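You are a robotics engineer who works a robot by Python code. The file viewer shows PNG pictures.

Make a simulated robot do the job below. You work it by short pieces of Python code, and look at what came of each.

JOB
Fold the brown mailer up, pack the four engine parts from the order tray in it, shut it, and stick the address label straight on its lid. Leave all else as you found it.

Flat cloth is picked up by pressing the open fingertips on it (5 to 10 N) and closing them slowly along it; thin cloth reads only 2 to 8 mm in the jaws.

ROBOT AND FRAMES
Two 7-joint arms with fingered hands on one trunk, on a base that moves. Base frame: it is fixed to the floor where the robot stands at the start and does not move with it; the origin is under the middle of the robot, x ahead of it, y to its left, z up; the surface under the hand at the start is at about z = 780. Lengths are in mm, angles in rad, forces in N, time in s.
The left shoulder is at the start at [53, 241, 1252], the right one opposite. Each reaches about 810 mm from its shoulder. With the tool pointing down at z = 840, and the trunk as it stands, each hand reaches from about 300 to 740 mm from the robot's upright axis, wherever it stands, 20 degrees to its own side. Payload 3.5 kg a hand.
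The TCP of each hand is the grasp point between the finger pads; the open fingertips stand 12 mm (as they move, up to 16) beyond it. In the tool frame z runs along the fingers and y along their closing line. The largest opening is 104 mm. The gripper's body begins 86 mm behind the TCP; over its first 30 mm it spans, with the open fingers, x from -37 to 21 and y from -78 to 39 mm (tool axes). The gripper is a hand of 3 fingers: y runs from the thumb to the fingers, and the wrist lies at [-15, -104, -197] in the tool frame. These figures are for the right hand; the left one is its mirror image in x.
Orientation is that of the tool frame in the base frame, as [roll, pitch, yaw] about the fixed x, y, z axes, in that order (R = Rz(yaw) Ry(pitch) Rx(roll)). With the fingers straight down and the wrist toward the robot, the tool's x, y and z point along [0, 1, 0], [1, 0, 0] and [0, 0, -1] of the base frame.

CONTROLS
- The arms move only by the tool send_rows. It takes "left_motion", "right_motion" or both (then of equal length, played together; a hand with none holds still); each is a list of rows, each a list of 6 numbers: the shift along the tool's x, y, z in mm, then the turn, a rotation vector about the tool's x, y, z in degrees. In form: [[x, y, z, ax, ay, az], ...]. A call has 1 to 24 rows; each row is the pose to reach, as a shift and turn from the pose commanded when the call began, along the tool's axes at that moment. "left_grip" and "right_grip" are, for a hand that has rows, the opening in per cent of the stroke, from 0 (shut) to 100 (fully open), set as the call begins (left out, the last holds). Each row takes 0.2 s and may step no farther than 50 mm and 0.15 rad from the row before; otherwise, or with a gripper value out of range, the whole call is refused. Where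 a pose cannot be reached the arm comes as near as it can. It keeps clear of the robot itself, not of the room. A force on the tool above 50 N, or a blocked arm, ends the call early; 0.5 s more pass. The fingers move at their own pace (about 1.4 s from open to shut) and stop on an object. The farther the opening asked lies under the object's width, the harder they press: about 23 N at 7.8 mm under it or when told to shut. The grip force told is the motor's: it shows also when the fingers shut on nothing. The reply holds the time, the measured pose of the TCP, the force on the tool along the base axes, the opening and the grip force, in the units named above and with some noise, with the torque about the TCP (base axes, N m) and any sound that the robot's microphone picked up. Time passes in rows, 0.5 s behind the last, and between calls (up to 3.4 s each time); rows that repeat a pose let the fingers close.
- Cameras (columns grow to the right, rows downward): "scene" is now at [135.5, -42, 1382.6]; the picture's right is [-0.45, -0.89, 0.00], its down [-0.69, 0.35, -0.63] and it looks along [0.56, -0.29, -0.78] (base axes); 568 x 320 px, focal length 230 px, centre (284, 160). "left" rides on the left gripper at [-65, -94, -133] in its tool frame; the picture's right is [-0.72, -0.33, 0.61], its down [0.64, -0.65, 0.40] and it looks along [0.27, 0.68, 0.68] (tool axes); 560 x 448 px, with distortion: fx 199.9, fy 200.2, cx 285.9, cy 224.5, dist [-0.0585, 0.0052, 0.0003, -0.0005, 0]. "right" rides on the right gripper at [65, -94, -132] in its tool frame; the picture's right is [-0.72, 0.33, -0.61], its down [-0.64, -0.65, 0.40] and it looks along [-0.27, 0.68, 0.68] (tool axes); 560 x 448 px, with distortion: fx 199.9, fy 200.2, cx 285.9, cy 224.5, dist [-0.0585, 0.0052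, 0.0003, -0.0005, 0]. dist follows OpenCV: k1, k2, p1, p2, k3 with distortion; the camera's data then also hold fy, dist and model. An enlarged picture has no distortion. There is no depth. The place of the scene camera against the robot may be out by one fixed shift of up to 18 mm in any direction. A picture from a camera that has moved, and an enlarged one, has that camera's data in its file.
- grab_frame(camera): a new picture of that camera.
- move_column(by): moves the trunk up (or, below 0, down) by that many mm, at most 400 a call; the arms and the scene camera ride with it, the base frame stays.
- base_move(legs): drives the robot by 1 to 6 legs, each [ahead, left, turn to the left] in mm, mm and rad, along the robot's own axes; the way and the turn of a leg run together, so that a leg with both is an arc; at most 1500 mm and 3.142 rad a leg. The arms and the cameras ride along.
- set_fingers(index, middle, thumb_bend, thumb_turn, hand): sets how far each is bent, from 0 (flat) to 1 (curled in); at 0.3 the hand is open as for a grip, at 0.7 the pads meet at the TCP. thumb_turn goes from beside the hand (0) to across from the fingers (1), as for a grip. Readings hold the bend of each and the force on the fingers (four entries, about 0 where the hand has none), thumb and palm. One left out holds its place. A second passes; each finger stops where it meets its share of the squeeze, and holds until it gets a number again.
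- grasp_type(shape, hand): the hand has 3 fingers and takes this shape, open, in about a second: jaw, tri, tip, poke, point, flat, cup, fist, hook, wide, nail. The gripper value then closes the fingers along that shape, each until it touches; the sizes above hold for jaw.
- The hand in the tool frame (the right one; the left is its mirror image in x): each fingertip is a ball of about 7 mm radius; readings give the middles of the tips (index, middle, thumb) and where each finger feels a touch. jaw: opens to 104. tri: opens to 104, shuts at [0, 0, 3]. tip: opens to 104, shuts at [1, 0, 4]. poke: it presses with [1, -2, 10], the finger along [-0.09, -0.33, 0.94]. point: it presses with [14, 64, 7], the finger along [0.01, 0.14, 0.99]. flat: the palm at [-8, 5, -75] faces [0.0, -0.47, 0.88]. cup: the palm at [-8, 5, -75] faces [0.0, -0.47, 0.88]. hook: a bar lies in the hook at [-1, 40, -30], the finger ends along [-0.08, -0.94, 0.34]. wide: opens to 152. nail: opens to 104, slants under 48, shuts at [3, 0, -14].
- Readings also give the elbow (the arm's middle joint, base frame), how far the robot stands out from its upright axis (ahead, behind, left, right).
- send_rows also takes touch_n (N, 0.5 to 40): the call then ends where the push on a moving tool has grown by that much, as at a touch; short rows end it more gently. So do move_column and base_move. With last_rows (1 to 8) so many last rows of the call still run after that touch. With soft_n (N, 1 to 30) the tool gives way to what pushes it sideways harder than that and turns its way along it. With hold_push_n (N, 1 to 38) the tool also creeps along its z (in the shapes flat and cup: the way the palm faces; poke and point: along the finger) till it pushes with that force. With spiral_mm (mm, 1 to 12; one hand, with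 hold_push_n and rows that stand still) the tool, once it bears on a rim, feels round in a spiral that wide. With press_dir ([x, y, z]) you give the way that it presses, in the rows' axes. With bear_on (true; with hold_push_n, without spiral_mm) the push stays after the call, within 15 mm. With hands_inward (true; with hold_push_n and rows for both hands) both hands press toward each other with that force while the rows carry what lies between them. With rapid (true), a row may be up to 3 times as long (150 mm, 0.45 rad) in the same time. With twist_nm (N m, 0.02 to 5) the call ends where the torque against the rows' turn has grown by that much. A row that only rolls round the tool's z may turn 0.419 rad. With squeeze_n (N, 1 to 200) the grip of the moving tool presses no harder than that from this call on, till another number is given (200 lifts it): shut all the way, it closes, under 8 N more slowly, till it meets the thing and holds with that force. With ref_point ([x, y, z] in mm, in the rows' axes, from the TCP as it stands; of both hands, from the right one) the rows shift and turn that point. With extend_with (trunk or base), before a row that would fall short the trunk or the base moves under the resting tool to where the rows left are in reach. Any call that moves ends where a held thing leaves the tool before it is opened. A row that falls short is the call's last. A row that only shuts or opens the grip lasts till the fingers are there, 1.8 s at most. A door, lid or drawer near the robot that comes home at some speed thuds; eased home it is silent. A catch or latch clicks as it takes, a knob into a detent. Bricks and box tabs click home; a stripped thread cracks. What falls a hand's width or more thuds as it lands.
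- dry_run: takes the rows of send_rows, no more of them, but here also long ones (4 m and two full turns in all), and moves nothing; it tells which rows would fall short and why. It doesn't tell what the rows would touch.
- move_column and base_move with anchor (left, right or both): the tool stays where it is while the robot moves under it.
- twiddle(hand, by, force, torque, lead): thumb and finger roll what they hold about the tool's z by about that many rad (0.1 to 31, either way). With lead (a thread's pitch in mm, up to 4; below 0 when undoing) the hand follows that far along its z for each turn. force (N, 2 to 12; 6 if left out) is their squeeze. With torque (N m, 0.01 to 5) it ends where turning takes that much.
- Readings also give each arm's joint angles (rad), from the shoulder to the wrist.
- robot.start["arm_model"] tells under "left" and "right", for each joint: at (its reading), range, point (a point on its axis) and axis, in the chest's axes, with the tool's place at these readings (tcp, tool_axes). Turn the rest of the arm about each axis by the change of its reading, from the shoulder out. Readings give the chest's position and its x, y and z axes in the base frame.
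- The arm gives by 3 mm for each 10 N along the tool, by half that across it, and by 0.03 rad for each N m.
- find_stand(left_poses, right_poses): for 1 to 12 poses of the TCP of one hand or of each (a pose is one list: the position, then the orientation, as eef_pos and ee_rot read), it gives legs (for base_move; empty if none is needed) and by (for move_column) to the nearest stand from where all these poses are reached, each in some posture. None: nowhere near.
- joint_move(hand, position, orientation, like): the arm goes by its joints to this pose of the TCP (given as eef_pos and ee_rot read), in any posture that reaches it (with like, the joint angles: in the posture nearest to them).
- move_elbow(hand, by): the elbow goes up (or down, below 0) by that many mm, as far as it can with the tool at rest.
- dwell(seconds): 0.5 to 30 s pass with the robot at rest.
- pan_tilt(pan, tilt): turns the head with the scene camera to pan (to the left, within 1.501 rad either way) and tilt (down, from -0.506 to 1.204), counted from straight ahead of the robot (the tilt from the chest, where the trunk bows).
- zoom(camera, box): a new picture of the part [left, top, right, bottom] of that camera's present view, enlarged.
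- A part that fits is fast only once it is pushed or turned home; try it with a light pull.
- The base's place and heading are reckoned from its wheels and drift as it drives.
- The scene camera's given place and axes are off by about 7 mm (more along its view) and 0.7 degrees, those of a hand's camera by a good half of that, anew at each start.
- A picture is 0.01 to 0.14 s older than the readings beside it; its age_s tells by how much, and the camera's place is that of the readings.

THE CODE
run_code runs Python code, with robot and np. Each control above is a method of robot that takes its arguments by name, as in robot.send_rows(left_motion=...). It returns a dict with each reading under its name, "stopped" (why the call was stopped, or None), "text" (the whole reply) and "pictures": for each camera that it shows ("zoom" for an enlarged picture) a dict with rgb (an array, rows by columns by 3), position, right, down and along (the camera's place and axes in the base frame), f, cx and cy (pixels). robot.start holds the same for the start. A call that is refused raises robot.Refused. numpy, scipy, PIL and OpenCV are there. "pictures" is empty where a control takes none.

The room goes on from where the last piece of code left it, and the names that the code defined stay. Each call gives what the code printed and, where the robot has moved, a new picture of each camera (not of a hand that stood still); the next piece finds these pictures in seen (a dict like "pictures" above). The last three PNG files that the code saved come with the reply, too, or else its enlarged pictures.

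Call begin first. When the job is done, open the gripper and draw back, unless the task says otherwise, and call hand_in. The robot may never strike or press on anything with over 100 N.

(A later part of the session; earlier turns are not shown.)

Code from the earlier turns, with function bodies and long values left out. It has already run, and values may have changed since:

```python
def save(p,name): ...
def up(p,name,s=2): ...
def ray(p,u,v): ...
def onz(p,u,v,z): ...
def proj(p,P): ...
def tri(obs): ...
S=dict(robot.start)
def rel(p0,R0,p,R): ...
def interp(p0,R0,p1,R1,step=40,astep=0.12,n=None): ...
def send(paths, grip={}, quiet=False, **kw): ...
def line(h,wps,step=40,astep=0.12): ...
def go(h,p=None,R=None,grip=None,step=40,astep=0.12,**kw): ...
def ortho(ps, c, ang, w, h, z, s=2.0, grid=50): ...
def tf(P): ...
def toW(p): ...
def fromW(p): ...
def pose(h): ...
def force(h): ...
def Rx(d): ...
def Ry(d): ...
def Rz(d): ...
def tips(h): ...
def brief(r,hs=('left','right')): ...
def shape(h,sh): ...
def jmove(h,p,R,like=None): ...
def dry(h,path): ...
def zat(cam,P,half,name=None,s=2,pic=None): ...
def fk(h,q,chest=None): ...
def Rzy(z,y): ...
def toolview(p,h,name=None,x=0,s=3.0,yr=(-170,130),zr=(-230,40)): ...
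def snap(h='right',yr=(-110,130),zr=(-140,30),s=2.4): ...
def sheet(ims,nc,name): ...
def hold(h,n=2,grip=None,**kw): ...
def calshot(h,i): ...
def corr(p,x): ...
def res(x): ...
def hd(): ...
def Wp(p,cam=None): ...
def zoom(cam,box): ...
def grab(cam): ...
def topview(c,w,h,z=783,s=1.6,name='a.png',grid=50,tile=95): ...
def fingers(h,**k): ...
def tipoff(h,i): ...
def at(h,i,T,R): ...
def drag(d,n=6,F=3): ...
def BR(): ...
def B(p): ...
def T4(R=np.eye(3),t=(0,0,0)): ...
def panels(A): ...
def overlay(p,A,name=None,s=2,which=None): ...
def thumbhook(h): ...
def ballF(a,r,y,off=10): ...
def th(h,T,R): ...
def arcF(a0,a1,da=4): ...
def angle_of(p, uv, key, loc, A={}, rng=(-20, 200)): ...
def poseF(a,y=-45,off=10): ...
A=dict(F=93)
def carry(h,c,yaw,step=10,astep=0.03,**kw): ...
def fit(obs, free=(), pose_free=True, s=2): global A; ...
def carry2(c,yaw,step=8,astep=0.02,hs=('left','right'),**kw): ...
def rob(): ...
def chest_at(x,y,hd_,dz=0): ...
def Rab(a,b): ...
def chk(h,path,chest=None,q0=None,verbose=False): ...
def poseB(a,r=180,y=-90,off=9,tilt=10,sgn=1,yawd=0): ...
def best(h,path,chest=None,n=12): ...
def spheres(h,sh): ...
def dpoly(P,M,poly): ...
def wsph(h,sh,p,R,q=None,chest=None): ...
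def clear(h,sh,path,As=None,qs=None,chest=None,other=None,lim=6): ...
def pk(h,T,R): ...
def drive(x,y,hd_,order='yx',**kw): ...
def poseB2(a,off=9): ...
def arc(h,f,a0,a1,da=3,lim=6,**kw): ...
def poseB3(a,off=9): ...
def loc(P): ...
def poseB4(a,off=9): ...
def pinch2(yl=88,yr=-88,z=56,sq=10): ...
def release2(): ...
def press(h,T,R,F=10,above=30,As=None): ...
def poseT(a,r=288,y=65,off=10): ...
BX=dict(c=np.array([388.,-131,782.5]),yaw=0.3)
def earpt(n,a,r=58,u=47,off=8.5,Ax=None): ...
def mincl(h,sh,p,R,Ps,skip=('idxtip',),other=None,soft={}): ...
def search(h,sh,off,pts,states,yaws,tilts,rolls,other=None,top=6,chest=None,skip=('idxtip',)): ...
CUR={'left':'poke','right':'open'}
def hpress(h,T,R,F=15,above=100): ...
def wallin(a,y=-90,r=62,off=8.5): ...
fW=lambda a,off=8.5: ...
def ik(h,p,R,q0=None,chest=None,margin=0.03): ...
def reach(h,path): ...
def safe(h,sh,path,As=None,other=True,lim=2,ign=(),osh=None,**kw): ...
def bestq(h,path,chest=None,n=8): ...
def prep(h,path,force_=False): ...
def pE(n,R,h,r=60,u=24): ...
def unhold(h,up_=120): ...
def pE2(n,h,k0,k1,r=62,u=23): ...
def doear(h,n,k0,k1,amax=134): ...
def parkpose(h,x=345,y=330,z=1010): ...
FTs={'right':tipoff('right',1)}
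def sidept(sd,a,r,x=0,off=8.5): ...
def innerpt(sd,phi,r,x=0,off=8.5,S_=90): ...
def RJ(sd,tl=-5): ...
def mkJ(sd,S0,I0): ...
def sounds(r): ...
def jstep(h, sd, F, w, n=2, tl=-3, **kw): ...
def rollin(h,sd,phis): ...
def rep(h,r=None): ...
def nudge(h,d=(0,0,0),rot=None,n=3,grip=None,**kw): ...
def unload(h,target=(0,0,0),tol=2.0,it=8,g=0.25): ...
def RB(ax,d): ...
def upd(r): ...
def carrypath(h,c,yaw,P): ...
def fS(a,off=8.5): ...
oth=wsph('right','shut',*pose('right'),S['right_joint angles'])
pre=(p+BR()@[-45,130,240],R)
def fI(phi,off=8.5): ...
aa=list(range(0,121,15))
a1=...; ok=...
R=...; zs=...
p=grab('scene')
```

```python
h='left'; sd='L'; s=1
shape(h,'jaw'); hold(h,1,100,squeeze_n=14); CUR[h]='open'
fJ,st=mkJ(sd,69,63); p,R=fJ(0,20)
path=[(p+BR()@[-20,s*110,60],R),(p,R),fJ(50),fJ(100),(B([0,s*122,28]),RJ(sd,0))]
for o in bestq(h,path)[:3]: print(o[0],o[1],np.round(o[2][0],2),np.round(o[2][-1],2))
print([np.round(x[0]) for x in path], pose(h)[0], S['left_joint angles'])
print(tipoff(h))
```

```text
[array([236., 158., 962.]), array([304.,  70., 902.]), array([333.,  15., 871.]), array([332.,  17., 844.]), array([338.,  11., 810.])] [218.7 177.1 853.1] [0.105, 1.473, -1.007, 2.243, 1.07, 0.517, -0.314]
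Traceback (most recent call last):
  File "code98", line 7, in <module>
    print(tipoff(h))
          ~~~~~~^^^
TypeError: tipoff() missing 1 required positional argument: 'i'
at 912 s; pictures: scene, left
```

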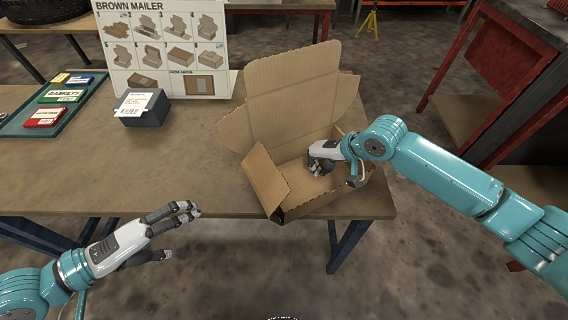

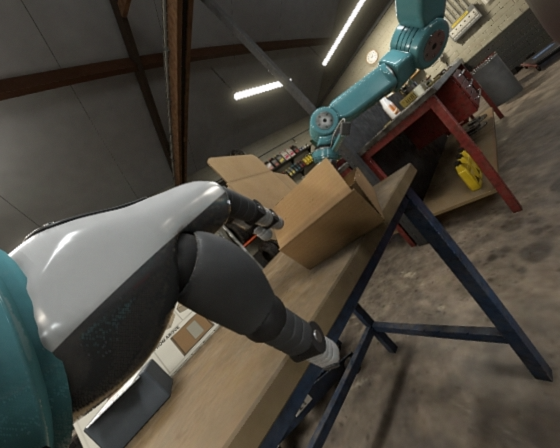

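```python
for pp,RR in path:
    o=bestq(h,[(pp,RR)]); print(np.round(pp),[(x[0],x[1],np.round(x[2][0],2).tolist()) for x in o[:2]])
print(rob(), toW(S['chest position']))
```

```text
[236. 158. 962.] []
[304.  70. 902.] [(np.float64(0.0), np.float64(0.26), [0.88, 0.95, -1.0, 2.25, 1.07, -0.82, 0.06]), (np.float64(0.0), np.float64(0.26), [0.73, 0.88, -0.82, 2.25, 1.07, -0.93, -0.02])]
[333.  15. 871.] [(np.float64(0.0), np.float64(0.47), [1.0, 0.68, -1.14, 2.05, 0.96, -0.95, 0.13])]
[332.  17. 844.] [(np.float64(0.0), np.float64(0.53), [1.04, 0.64, -1.22, 1.98, 0.95, -1.0, 0.15]), (np.float64(0.0), np.float64(0.43), [1.65, 0.63, -1.95, 1.98, -2.19, 0.57, -2.57])]
[338.  11. 810.] [(np.float64(0.0), np.float64(0.65), [1.01, 0.57, -1.24, 1.87, 0.92, -1.01, 0.1]), (np.float64(0.0), np.float64(0.2), [0.54, 0.22, -0.59, 1.87, -2.48, 1.44, 2.8])]
[-108.6  -18.4   -0.5] [ -55.8  -20.2 1174.1]
at 912 s; pictures: none, as the robot has not moved
```

```python
def jcheck(h,q1,sh=None,lim=8,n=25):
    q0=np.array(S[h+'_joint angles']); qs=np.array([q0+(q1-q0)*t for t in np.linspace(0,1,n)])
    pth=[fk(h,q)[:2] for q in qs]; o='left' if h=='right' else 'right'
    oth=wsph(o,CUR[o],*pose(o),S[o+'_joint angles'])
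    return clear(h,sh or CUR[h],pth,qs=qs,other=oth,lim=lim),[np.round(x[0]).tolist() for x in pth[::4]]
for d in ([30,50,25],[20,40,30],[40,60,30]):
    pa=[(p+BR()@d,R)]+path[1:]
    o=bestq(h,pa)
    print(d,np.round(pa[0][0]),[(x[0],x[1],np.round(x[2][0],2).tolist()) for x in o[:1]])
    if o: print(jcheck(h,o[0][2][0]))
pl=line(h,[(pose(h)[0]+[30,0,60],None),(p+BR()@[30,50,25],R),(p,R)])
print(chk(h,pl)[:2], clear(h,'open',pl))
```

```text
[30, 50, 25] [308. 128. 927.] [(np.float64(0.0), np.float64(0.26), [0.86, 1.14, -0.89, 2.26, 1.36, -0.77, -0.16])]
({}, [[220.0, 178.0, 853.0], [245.0, 166.0, 853.0], [267.0, 155.0, 859.0], [284.0, 144.0, 870.0], [297.0, 136.0, 885.0], [305.0, 130.0, 905.0], [308.0, 128.0, 927.0]])
[20, 40, 30] [304. 115. 932.] [(np.float64(0.0), np.float64(0.23), [0.9, 1.12, -0.92, 2.28, 1.3, -0.79, -0.08])]
({}, [[220.0, 178.0, 853.0], [244.0, 162.0, 855.0], [264.0, 147.0, 862.0], [280.0, 134.0, 874.0], [292.0, 124.0, 890.0], [300.0, 117.0, 910.0], [304.0, 115.0, 932.0]])
[40, 60, 30] [312. 142. 932.] [(np.float64(0.0), np.float64(0.26), [0.84, 1.17, -0.85, 2.23, 1.44, -0.77, -0.23])]
({}, [[220.0, 178.0, 853.0], [248.0, 170.0, 853.0], [272.0, 162.0, 858.0], [290.0, 154.0, 870.0], [303.0, 147.0, 887.0], [311.0, 143.0, 908.0], [312.0, 142.0, 932.0]])
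(np.float64(0.0), np.float64(0.13)) {}
at 912 s; pictures: none, as the robot has not moved
```

```python
safe(h,'open',pl)
print(S['left_joint angles'], [loc(t) for t in tips(h)], force(h), force('right'))
print(chk(h,line(h,path[1:],step=15))[:2])
pp=grab('scene'); overlay(pp,A,'ov.png')
```

```text
[0.744, 0.89, -0.829, 2.258, 1.07, -0.92, -0.01] [array([ -8.7, 134.4, 134. ]), array([  8.7, 133.3, 133.6]), array([ -3.9, 248.8, 104.2])] [0.1 1.1 0.6] [-1.5 -2.1 15.1]
(np.float64(0.0), np.float64(0.26))
at 915 s; pictures: scene, left, ov.png
```

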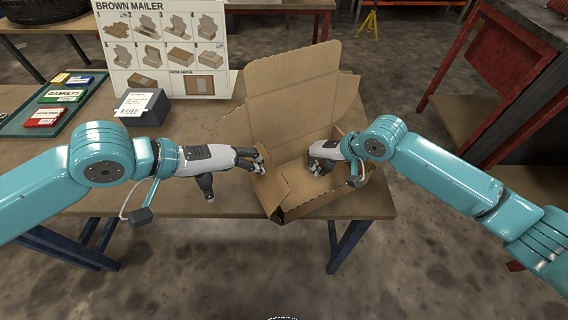

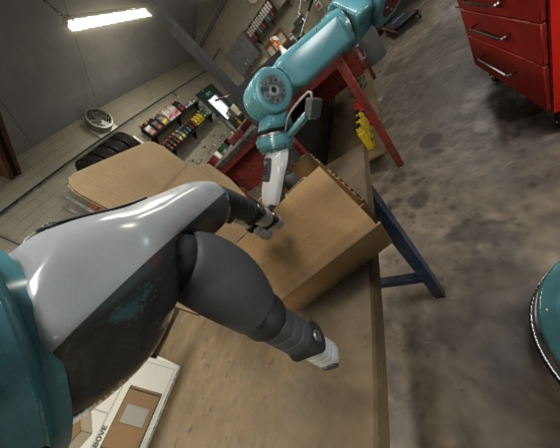

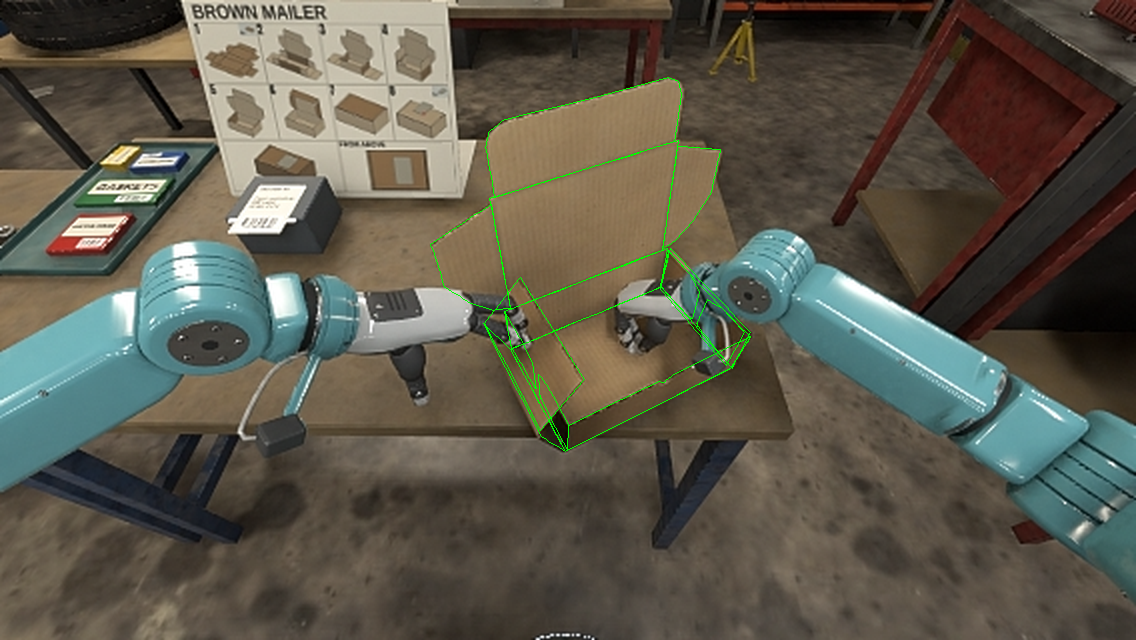

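```python
ok=arc(h,fJ,0,25,6,lim=7)
if ok: ok=arc(h,fJ,25,60,6,lim=7)
print([loc(t) for t in tips(h)])
s_,i_=st(60); pp=grab('scene'); overlay(pp,{**A,'SL':s_,'IL':i_},'ov.png')
```

```text
25 None F [-0.  -0.2  0.1] [0.0, 0.4, 0.1, 0.0, 0.1, 0.0] err [2.2 0.6 0.2] other [ 0.3 -1.5 14.2]  []
60 None F [ 0.5 -0.5  1.2] [0.0, 1.2, 0.1, 0.0, 0.0, 0.0] err [ 0.7 -0.3  0.4] other [-1.2 -1.2 15.4]  []
[array([-7.6, 68.7, 88.5]), array([ 8.7, 67.7, 87.5]), array([ -1.6, 184.7,  73.3])]
at 919 s; pictures: scene, left, ov.png
```

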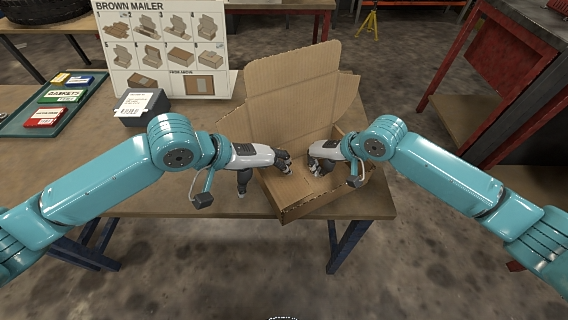

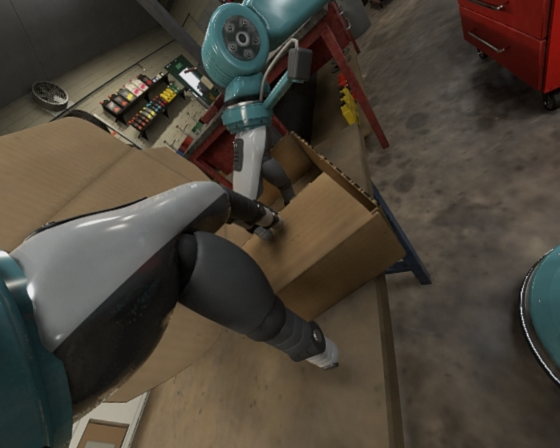

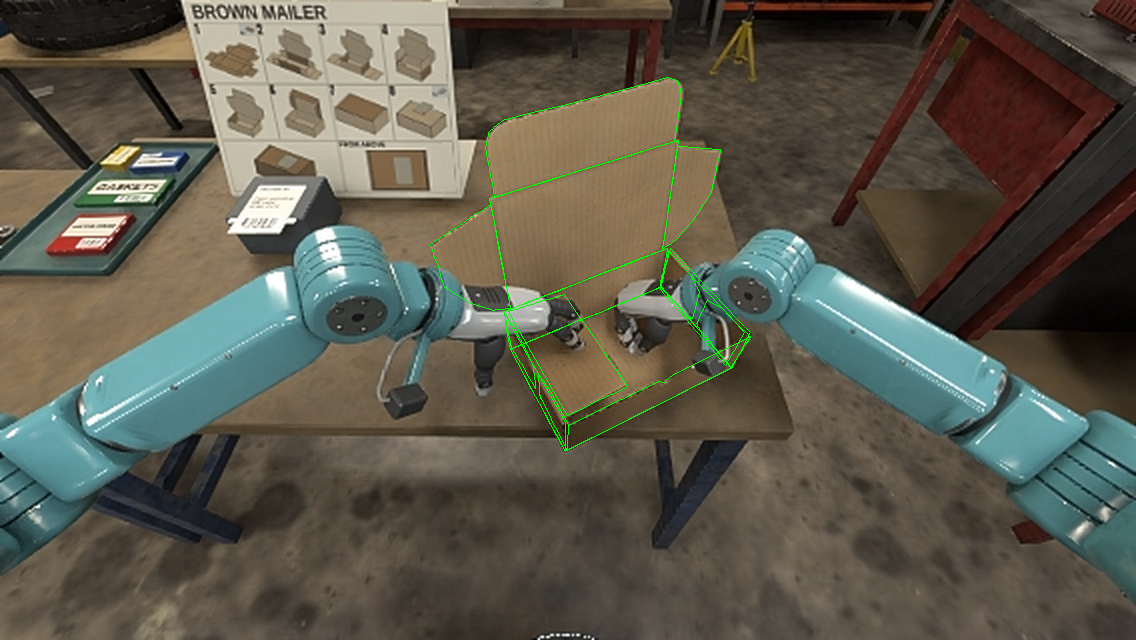

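```python
ok=arc(h,fJ,60,100,6,lim=7)
if ok:
    F0=loc(innerpt(sd,122,52,off=8))
    for w in(88,77,66,58):
        r=jstep(h,sd,F0,w)
        if r['stopped'] or np.linalg.norm(force(h))>9: break
pp=grab('scene'); overlay(pp,{**A,'SL':90,'IL':122},'ov.png')
```

```text
100 None F [ 0.  -0.1  3.4] [0.0, 1.5, 0.1, 0.0, 0.0, 0.1] err [-0.9  2.1  0.8] other [-1.  -0.6 15.6]  []
88 None fing [ 0.2 70.3 60. ] thumb [ -2.5 170.2  55.5] w 86.8 ff [0.2, 0.9, 0.0, 0.1, 0.0, 0.0] F [-0.7 -0.8  1.4] []
77 None fing [-1.4 71.7 60.4] thumb [ -3.6 162.4  57. ] w 75.5 ff [0.0, 1.3, 0.0, 0.1, 0.1, 0.1] F [-0.2 -0.1  0.8] []
66 None fing [ 0.9 71.4 60.3] thumb [ -1.7 152.5  57. ] w 65.4 ff [0.0, 1.8, 0.0, 0.1, 0.0, 0.1] F [-0.2 -0.8  1.1] []
58 None fing [-0.2 71.5 60.2] thumb [ -2.7 144.2  57.8] w 57.4 ff [0.3, 1.6, 0.0, 0.1, 0.0, 0.1] F [ 0.2 -0.3  0.7] []
at 926 s; pictures: scene, left, ov.png
```

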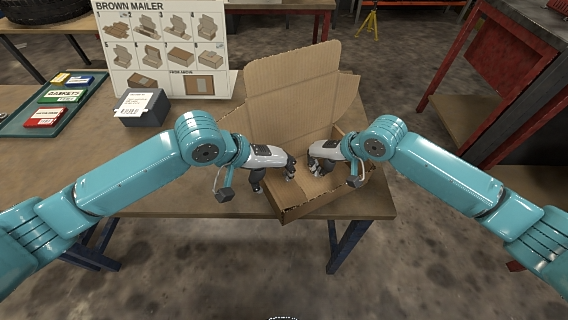

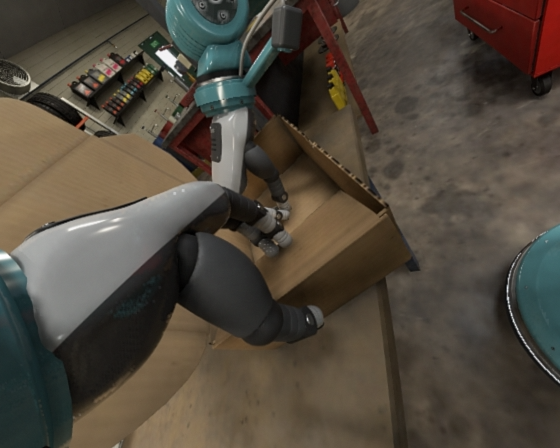

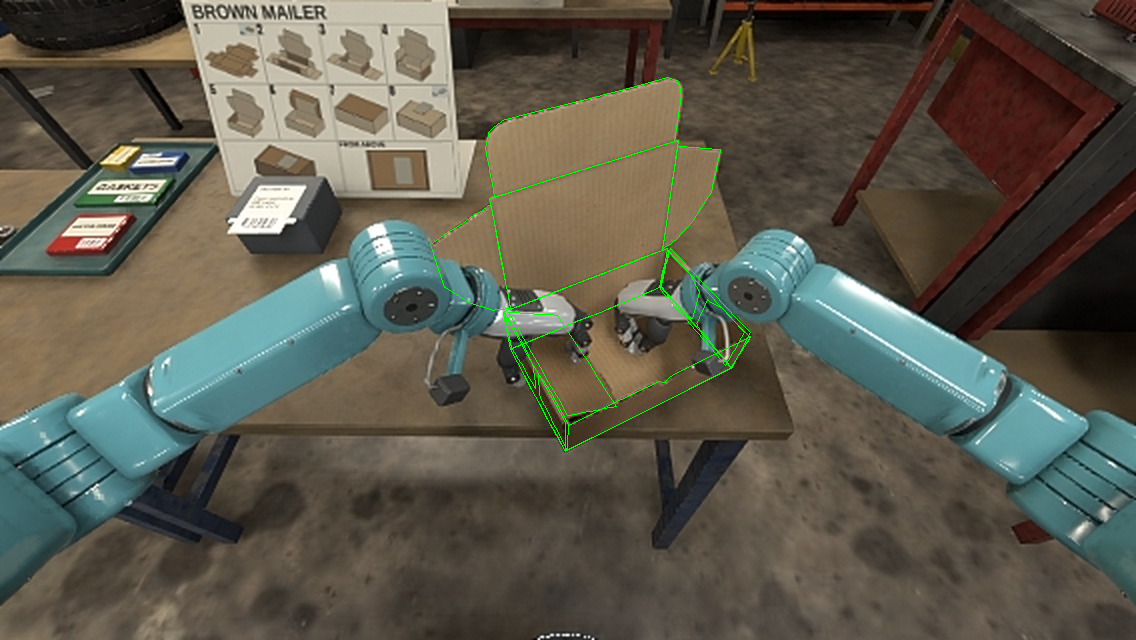

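```python
print(rollin(h,sd,[130,138,146,154,160]))
pp=grab('scene'); z=zat('scene',B([0,90,40]),70,'z.png',pic=pp)
```

```text
46 None fing [ 0.1 75.1 54.3] thumb [ -2.2 134.3  51.6] w 45.3 ff [1.6, 0.9, 0.0, 0.0, 4.1, 0.0] F [0.  1.2 2.1] []
43 None fing [-1.5 76.2 46.9] thumb [ -3.2 134.4  44.1] w 43.1 ff [1.5, 0.6, 0.0, 0.0, 1.8, 0.1] F [-0.3  0.7  3.2] []
38 None fing [ 0.2 84.7 42.3] thumb [ -1.7 133.4  40.6] w 35.8 ff [1.9, 0.1, 0.0, 0.0, 4.2, 0.0] F [-0.1  3.2  5.1] []
32 None fing [ 0.2 91.5 32.8] thumb [ -3.  133.2  31.2] w 31.7 ff [1.9, 0.0, 0.0, 0.0, 4.9, 0.1] F [-0.1  4.5  4.6] []
27 None fing [-0.1 96.  28.8] thumb [ -2.9 133.5  28.4] w 27.1 ff [2.2, 0.2, 0.1, 0.1, 5.9, 0.0] F [-1.4  2.5  3.3] []
True
at 933 s; pictures: scene, left, z.png
```

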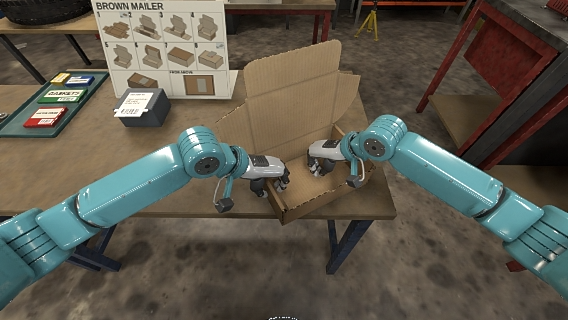

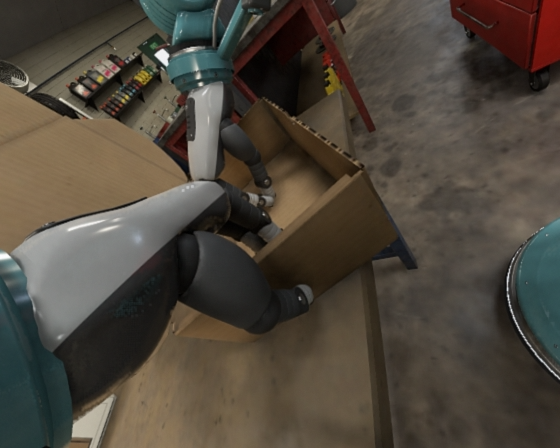

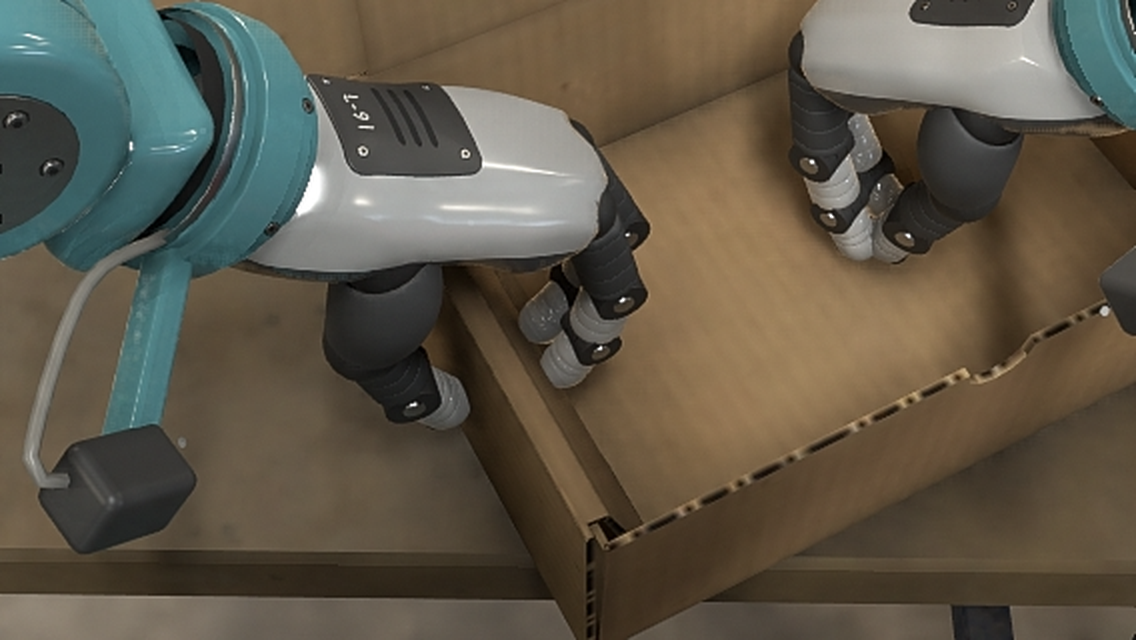

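```python
r=jstep(h,sd,np.array([0,100.,28]),21)
r=jstep(h,sd,np.array([0,103.,28]),17)
pp=grab('scene'); z=zat('scene',B([0,90,40]),70,'z.png',pic=pp)
```

```text
21 None fing [ 0.5 96.3 28.9] thumb [ -2.8 132.9  29. ] w 24.0 ff [5.9, 2.1, 0.0, 0.0, 9.3, 0.0] F [0.3 0.9 1.5] []
17 None fing [ 1.1 99.7 29.2] thumb [ -2.5 133.9  28.2] w 22.1 ff [9.7, 4.6, 0.1, 0.0, 10.4, 0.0] F [-1.  -3.9  1.3] []
at 935 s; pictures: scene, left, z.png
```

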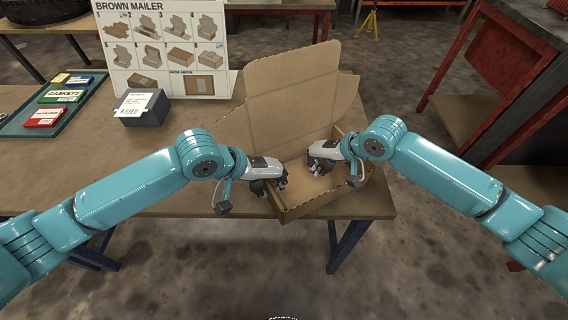

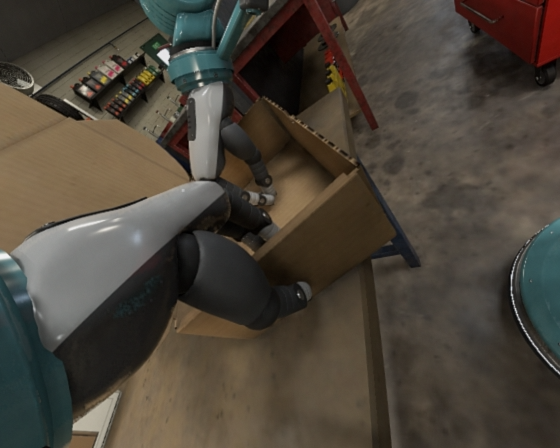

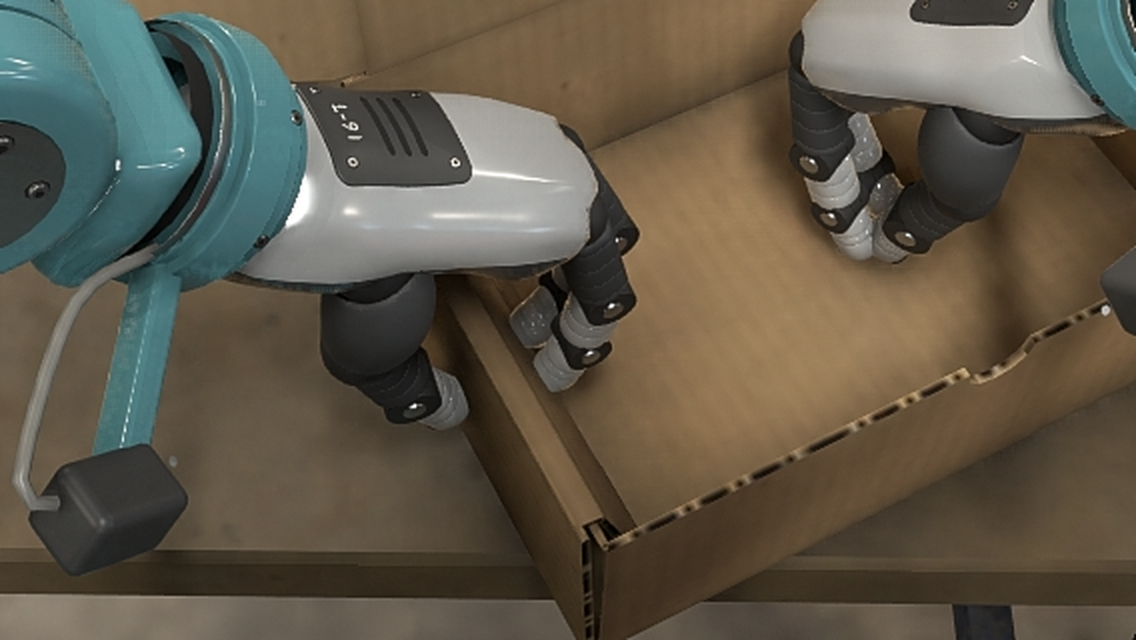

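```python
r=jstep(h,sd,np.array([0,92.,29]),30)
r=jstep(h,sd,np.array([0,88.,16]),33,n=3,tl=-8)
print(force('right'))
pp=grab('scene'); z=zat('scene',B([0,90,40]),70,'z.png',pic=pp)
```

```text
30 None fing [-0.2 90.5 26.9] thumb [ -3.2 135.   26.5] w 31.3 ff [0.7, 0.4, 0.0, 0.0, 0.3, 0.0] F [-0.7 -0.2  0.8] []
33 None fing [-0.6 88.8 15.3] thumb [ -3.  135.2   9.7] w 30.7 ff [0.7, 0.5, 0.1, 0.0, 1.0, 0.1] F [0.4 0.1 1.1] []
[-1.3 -2.  16. ]
at 937 s; pictures: scene, left, z.png
```

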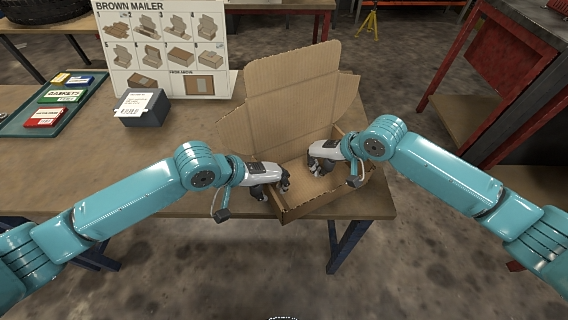

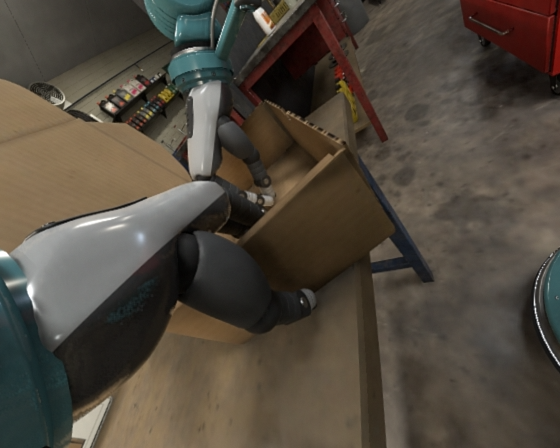

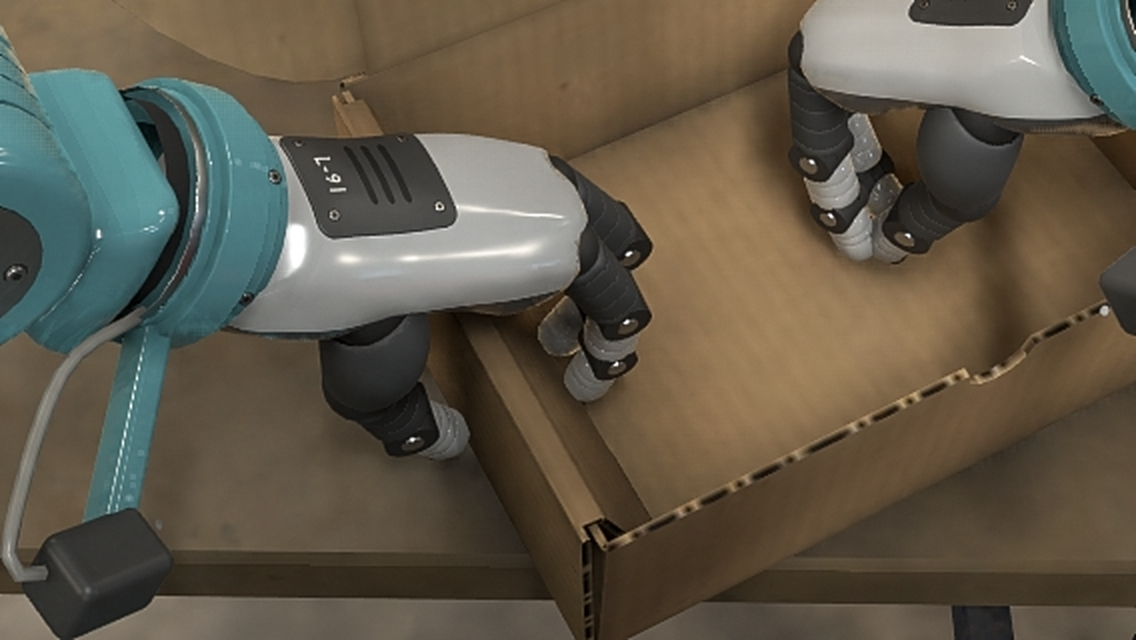

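```python
def st_(h):
    T=np.array([loc(t) for t in tips(h)]); print('fing',T[:2].mean(0),'thumb',T[2],'w',S[h+'_width'],'ff',S[h+'_finger forces'],'F',BR().T@force(h),'other',BR().T@force('left' if h=='right' else 'right'))
r=nudge(h,(0,4,0),n=6,grip=0,squeeze_n=200); st_(h)
r=hold(h,4); st_(h)
pp=grab('scene'); z=zat('scene',B([0,90,40]),70,'z.png',pic=pp)
```

```text
fing [-0.6 97.4 14.2] thumb [ -2.5 132.3   9.6] w 25.5 ff [10.4, 4.8, 0.1, 0.1, 16.6, 0.1] F [-1.3  1.2  0.5] other [-2.5 -1.6 14.7]
fing [-0.5 98.3 14.8] thumb [ -2.5 132.4   9.5] w 24.8 ff [10.0, 4.4, 0.1, 0.0, 16.5, 0.1] F [-0.9  2.4 -0.1] other [-1.4 -1.6 15.5]
at 940 s; pictures: scene, left, z.png
```

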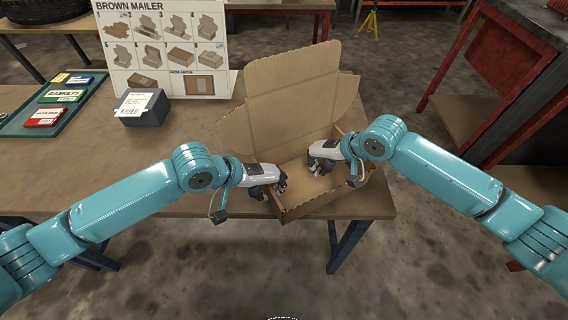

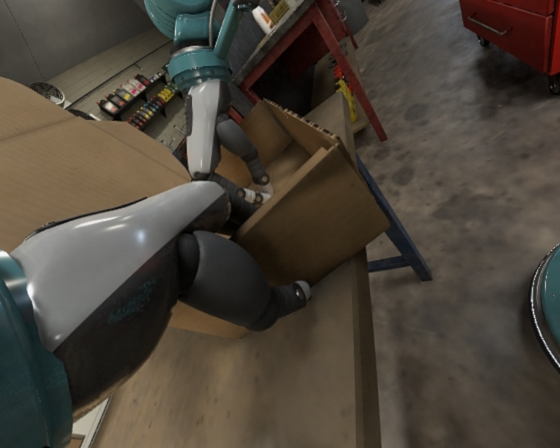

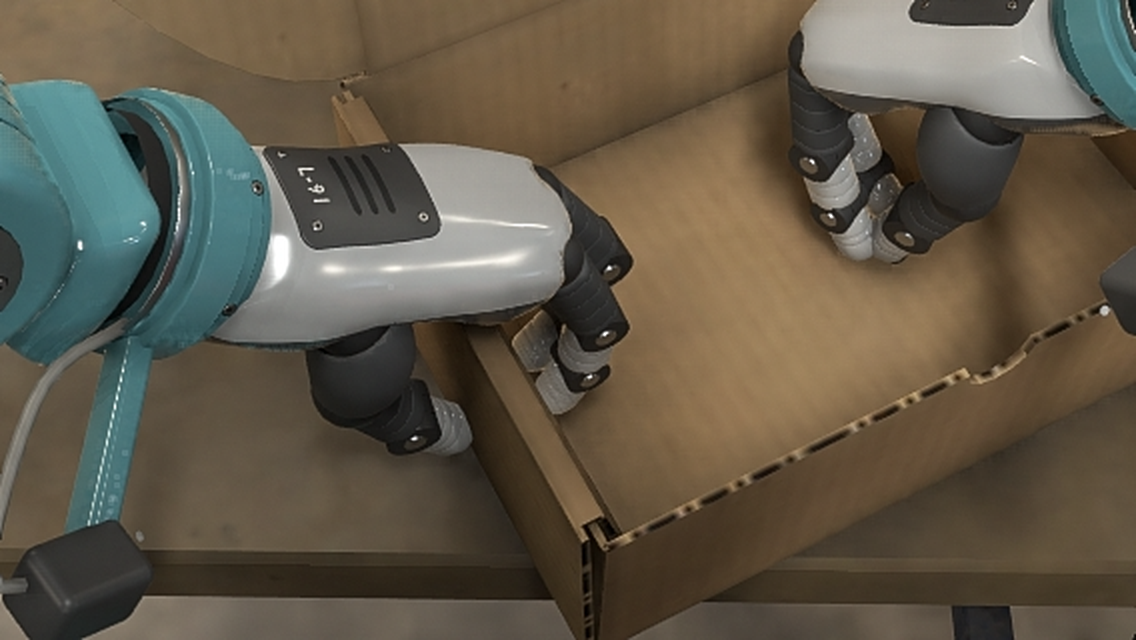

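```python
r=hold('right',8,hold_push_n=28,bear_on=True); st_(h)
r=nudge(h,(0,3,0),n=5,grip=0); st_(h)
r=hold(h,4); st_(h)
pp=grab('scene'); z=zat('scene',B([0,90,40]),70,'z.png',pic=pp)
```

```text
fing [ -0.5 101.5  14.5] thumb [ -1.9 132.8  10.7] w 20.3 ff [10.2, 4.2, 0.0, 0.1, 18.1, 0.0] F [1.1 4.  0.2] other [-7.1 -0.6 27.1]
fing [ -0.7 105.3  14.6] thumb [ -2.8 132.5  12.2] w 18.3 ff [10.3, 5.5, 0.1, 0.0, 16.7, 0.0] F [0.8 0.8 0.6] other [-7.2 -2.  27.2]
fing [ -0.6 105.9  15.4] thumb [ -3.3 132.1  11.6] w 18.0 ff [9.9, 5.0, 0.0, 0.0, 16.5, 0.0] F [1.9 1.9 0. ] other [-7.5 -1.8 27.1]
at 944 s; pictures: scene, left, z.png
```

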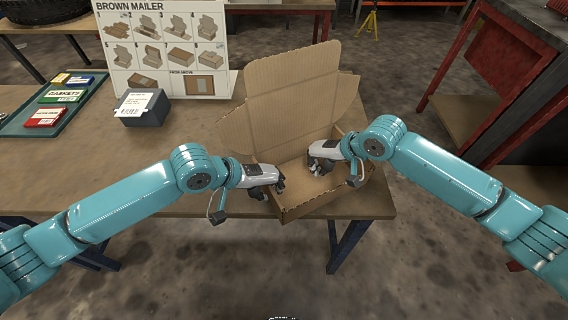

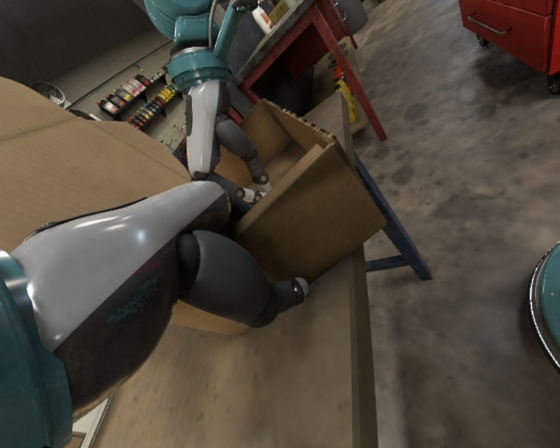

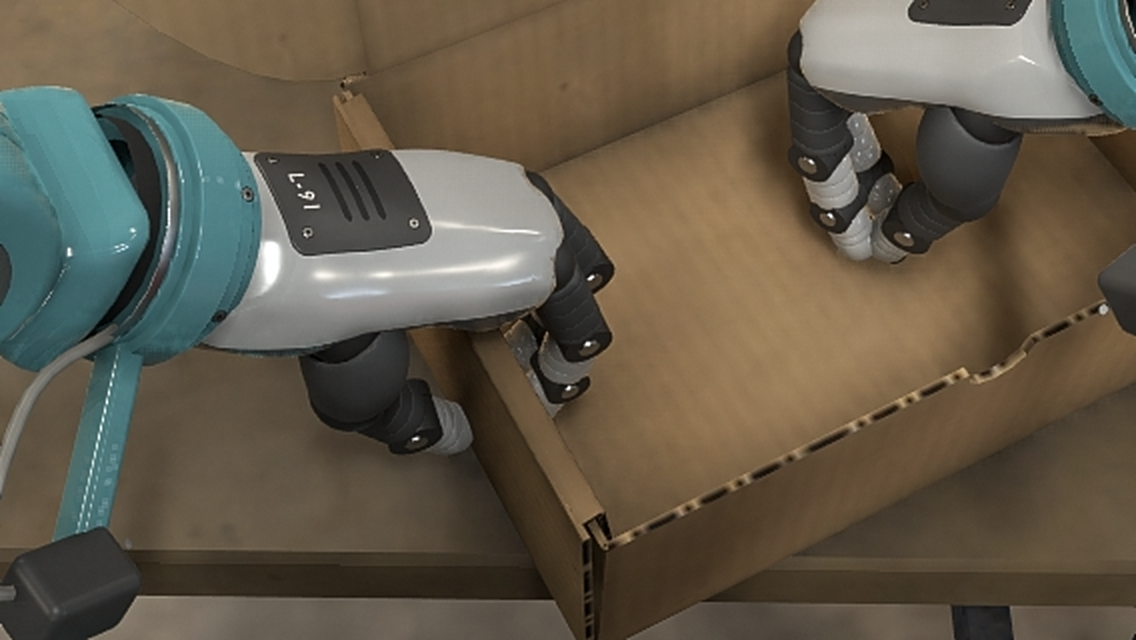

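```python
for i in range(4):
    r=nudge(h,(0,2.5,0),n=5,grip=0); st_(h)
    if S[h+'_width']<9 or np.linalg.norm(force(h))>12: break
pp=grab('scene'); z=zat('scene',B([0,90,40]),70,'z.png',pic=pp)
```

```text
fing [ -0.6 109.6  14.4] thumb [ -2.9 133.   11.7] w 15.3 ff [10.4, 4.6, 0.0, 0.0, 15.8, 0.1] F [ 0.2  0.2 -0.1] other [-5.8 -1.7 26.2]
fing [  0.3 113.4  13.6] thumb [ -2.  131.9  11. ] w 10.8 ff [11.2, 5.9, 0.0, 0.0, 16.2, 0.0] F [ 2.   1.1 -0.2] other [-4.8 -0.4 28.6]
fing [  0.  113.3  14.2] thumb [ -2.  132.3  11.1] w 10.2 ff [12.3, 6.9, 0.0, 0.0, 15.0, 0.0] F [ 2.3 -4.3 -1.4] other [-6.  -1.1 27.9]
fing [ -1.1 115.3  11.9] thumb [ -3.9 134.3  10.8] w 9.5 ff [12.7, 8.6, 0.1, 0.1, 13.1, 0.0] F [ 1.9 -8.2 -1.5] other [-3.8  1.  28.4]
at 948 s; pictures: scene, left, z.png
```

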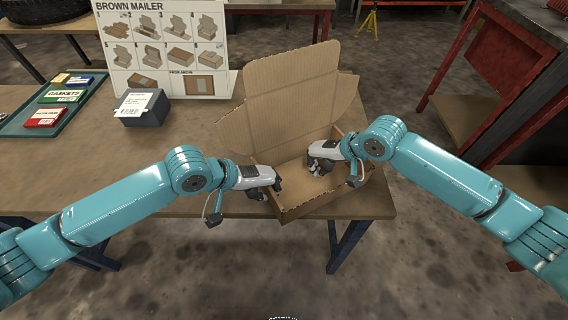

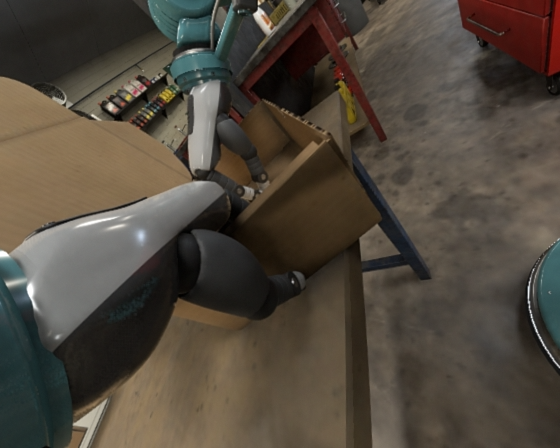

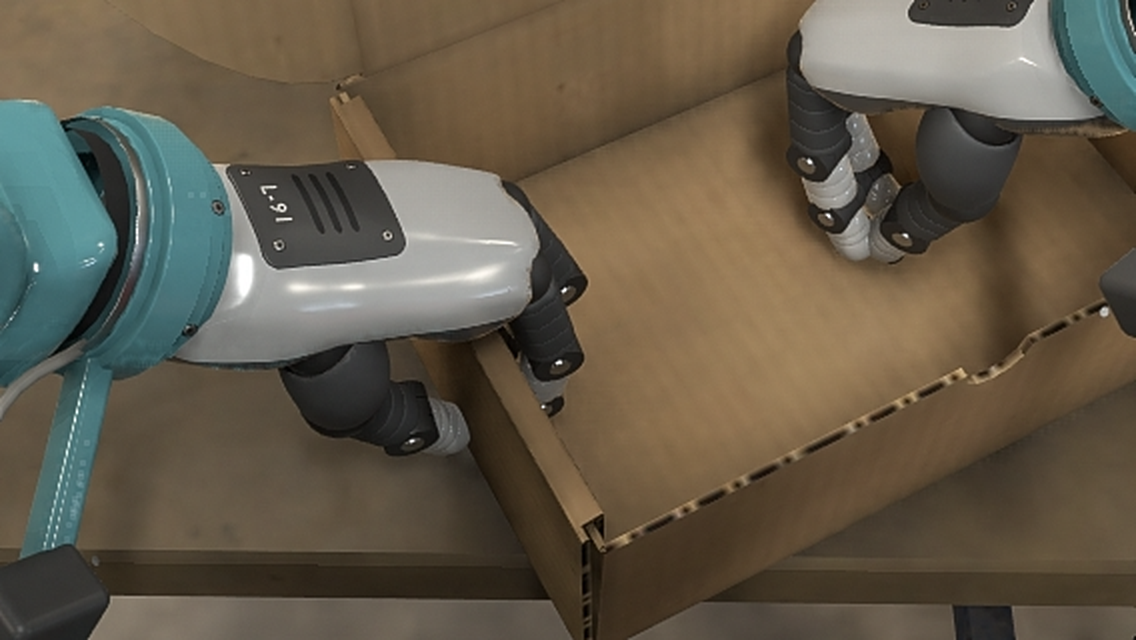

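```python
print(r['text'])
pp=grab('right'); up(pp,'r.png')
print(proj(pp,B([0,117,0])))
```

```text
time: 948.4
left_eef_pos: [395.2, -309.1, 795.8]
left_ee_rot: [2.994, -0.007, 0.179]
left_force: [3.3, -7.7, -1.5]
left_mean force: [3.39, -8.02, -1.63]
left_ft_torque: [0.04, -0.02, -0.01]
left_width: 9.5
left_finger_force: 23.0
left_shape: jaw
left_bend: [0.67, 0.67, 0.69, 1.0]
left_finger forces: [12.7, 8.6, 0.1, 0.1, 13.1, 0.0]
left_fingertips: [[-7.1, 12.4, 3.1], [11.9, 11.6, 3.4], [-0.5, -6.9, 1.5]]
left_touch: [[-6.6, 8.1, 2.9], [11.4, 7.5, 1.8], [0.1, -1.8, 2.0]]
left_joint angles: [0.75, 0.592, -1.023, 1.901, 0.859, -0.906, -0.075]
left_elbow: [300.8, 89.7, 961.6]
right_eef_pos: [424.0, -458.5, 795.4]
right_ee_rot: [3.128, -0.009, 2.143]
right_force: [-3.9, 0.3, 28.4]
right_mean force: [-4.83, 0.29, 27.93]
right_still pressing with: 28
right_ft_torque: [0.07, 0.17, 0.01]
right_width: 0.0
right_finger_force: 9.5
right_shape: jaw
right_bend: [0.71, 0.71, 0.7, 1.0]
right_finger forces: [0.0, 0.0, 0.0, 0.0, 29.8, 0.1]
right_fingertips: [[6.0, 5.2, 4.6], [-10.9, 0.9, 3.3], [-0.8, -1.4, 1.7]]
right_touch: [-, -, [1.2, -3.4, 7.8]]
right_joint angles: [0.862, 0.576, -0.969, 1.682, 0.911, -1.012, -0.028]
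right_elbow: [93.0, -658.4, 979.1]
left joints allow a turn about the tool's z of: [3.142, -1.92]
trunk travel left (down, up): [-269.0, 485.0]
robot x, y, heading: [-36.0, -209.6, -0.309]
stands out: [560.0, 240.0, 460.0, 461.0]
chest position: [11.7, -228.2, 1175.4]
chest axes: [[0.9434, -0.2944, -0.1525], [0.2979, 0.9546, 0.0003], [0.1455, -0.0457, 0.9883]]
head pan, tilt: [0.0, 0.901]
[[192.9 140. ]]
at 948 s; pictures: r.png
```

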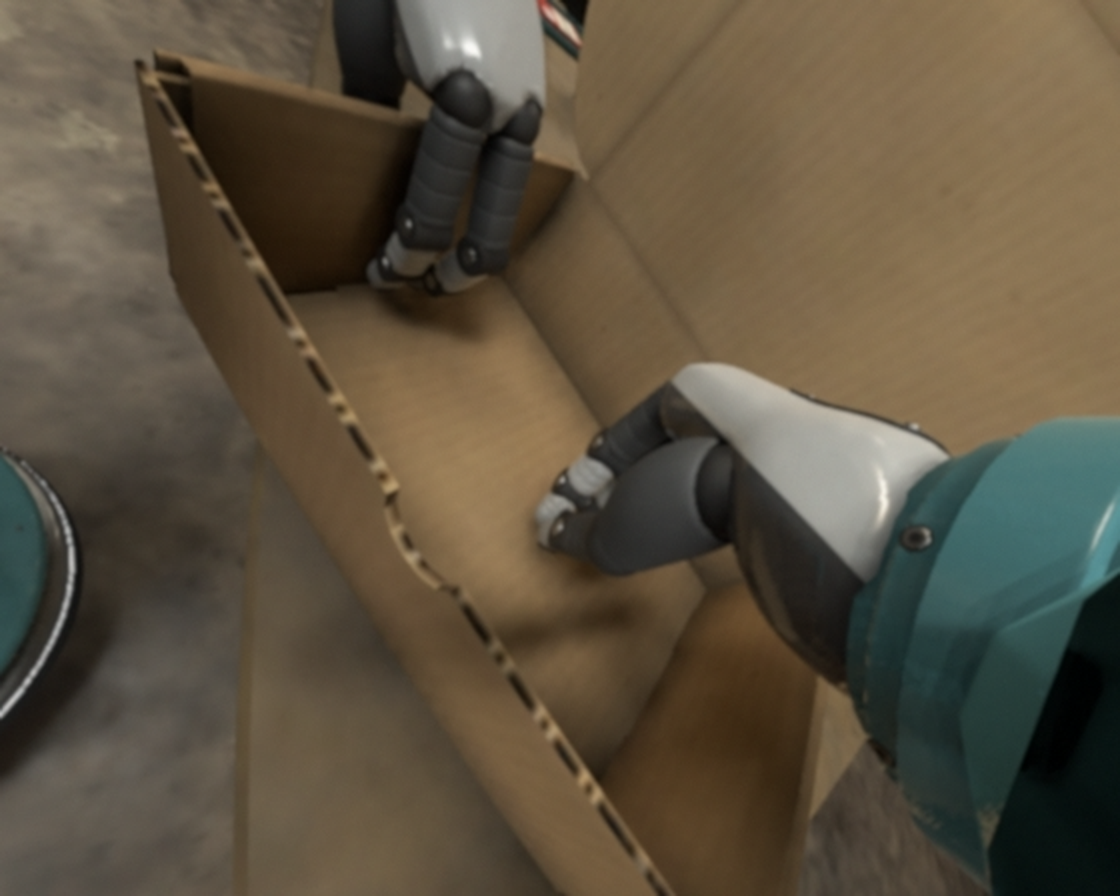

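```python
z=zoom('right',[130,100,270,212]); up(z,'r.png',2)
z=zoom('right',[250,280,410,408]); up(z,'r2.png',2)
r=hold(h,5); st_(h)
```

```text
fing [ -0.6 116.   13.9] thumb [ -4.8 133.5  12.4] w 9.3 ff [12.3, 8.6, 0.1, 0.0, 12.7, 0.0] F [ 0.7 -8.9 -1.1] other [-4.6  1.2 27.8]
at 950 s; pictures: scene, r.png, r2.png
```

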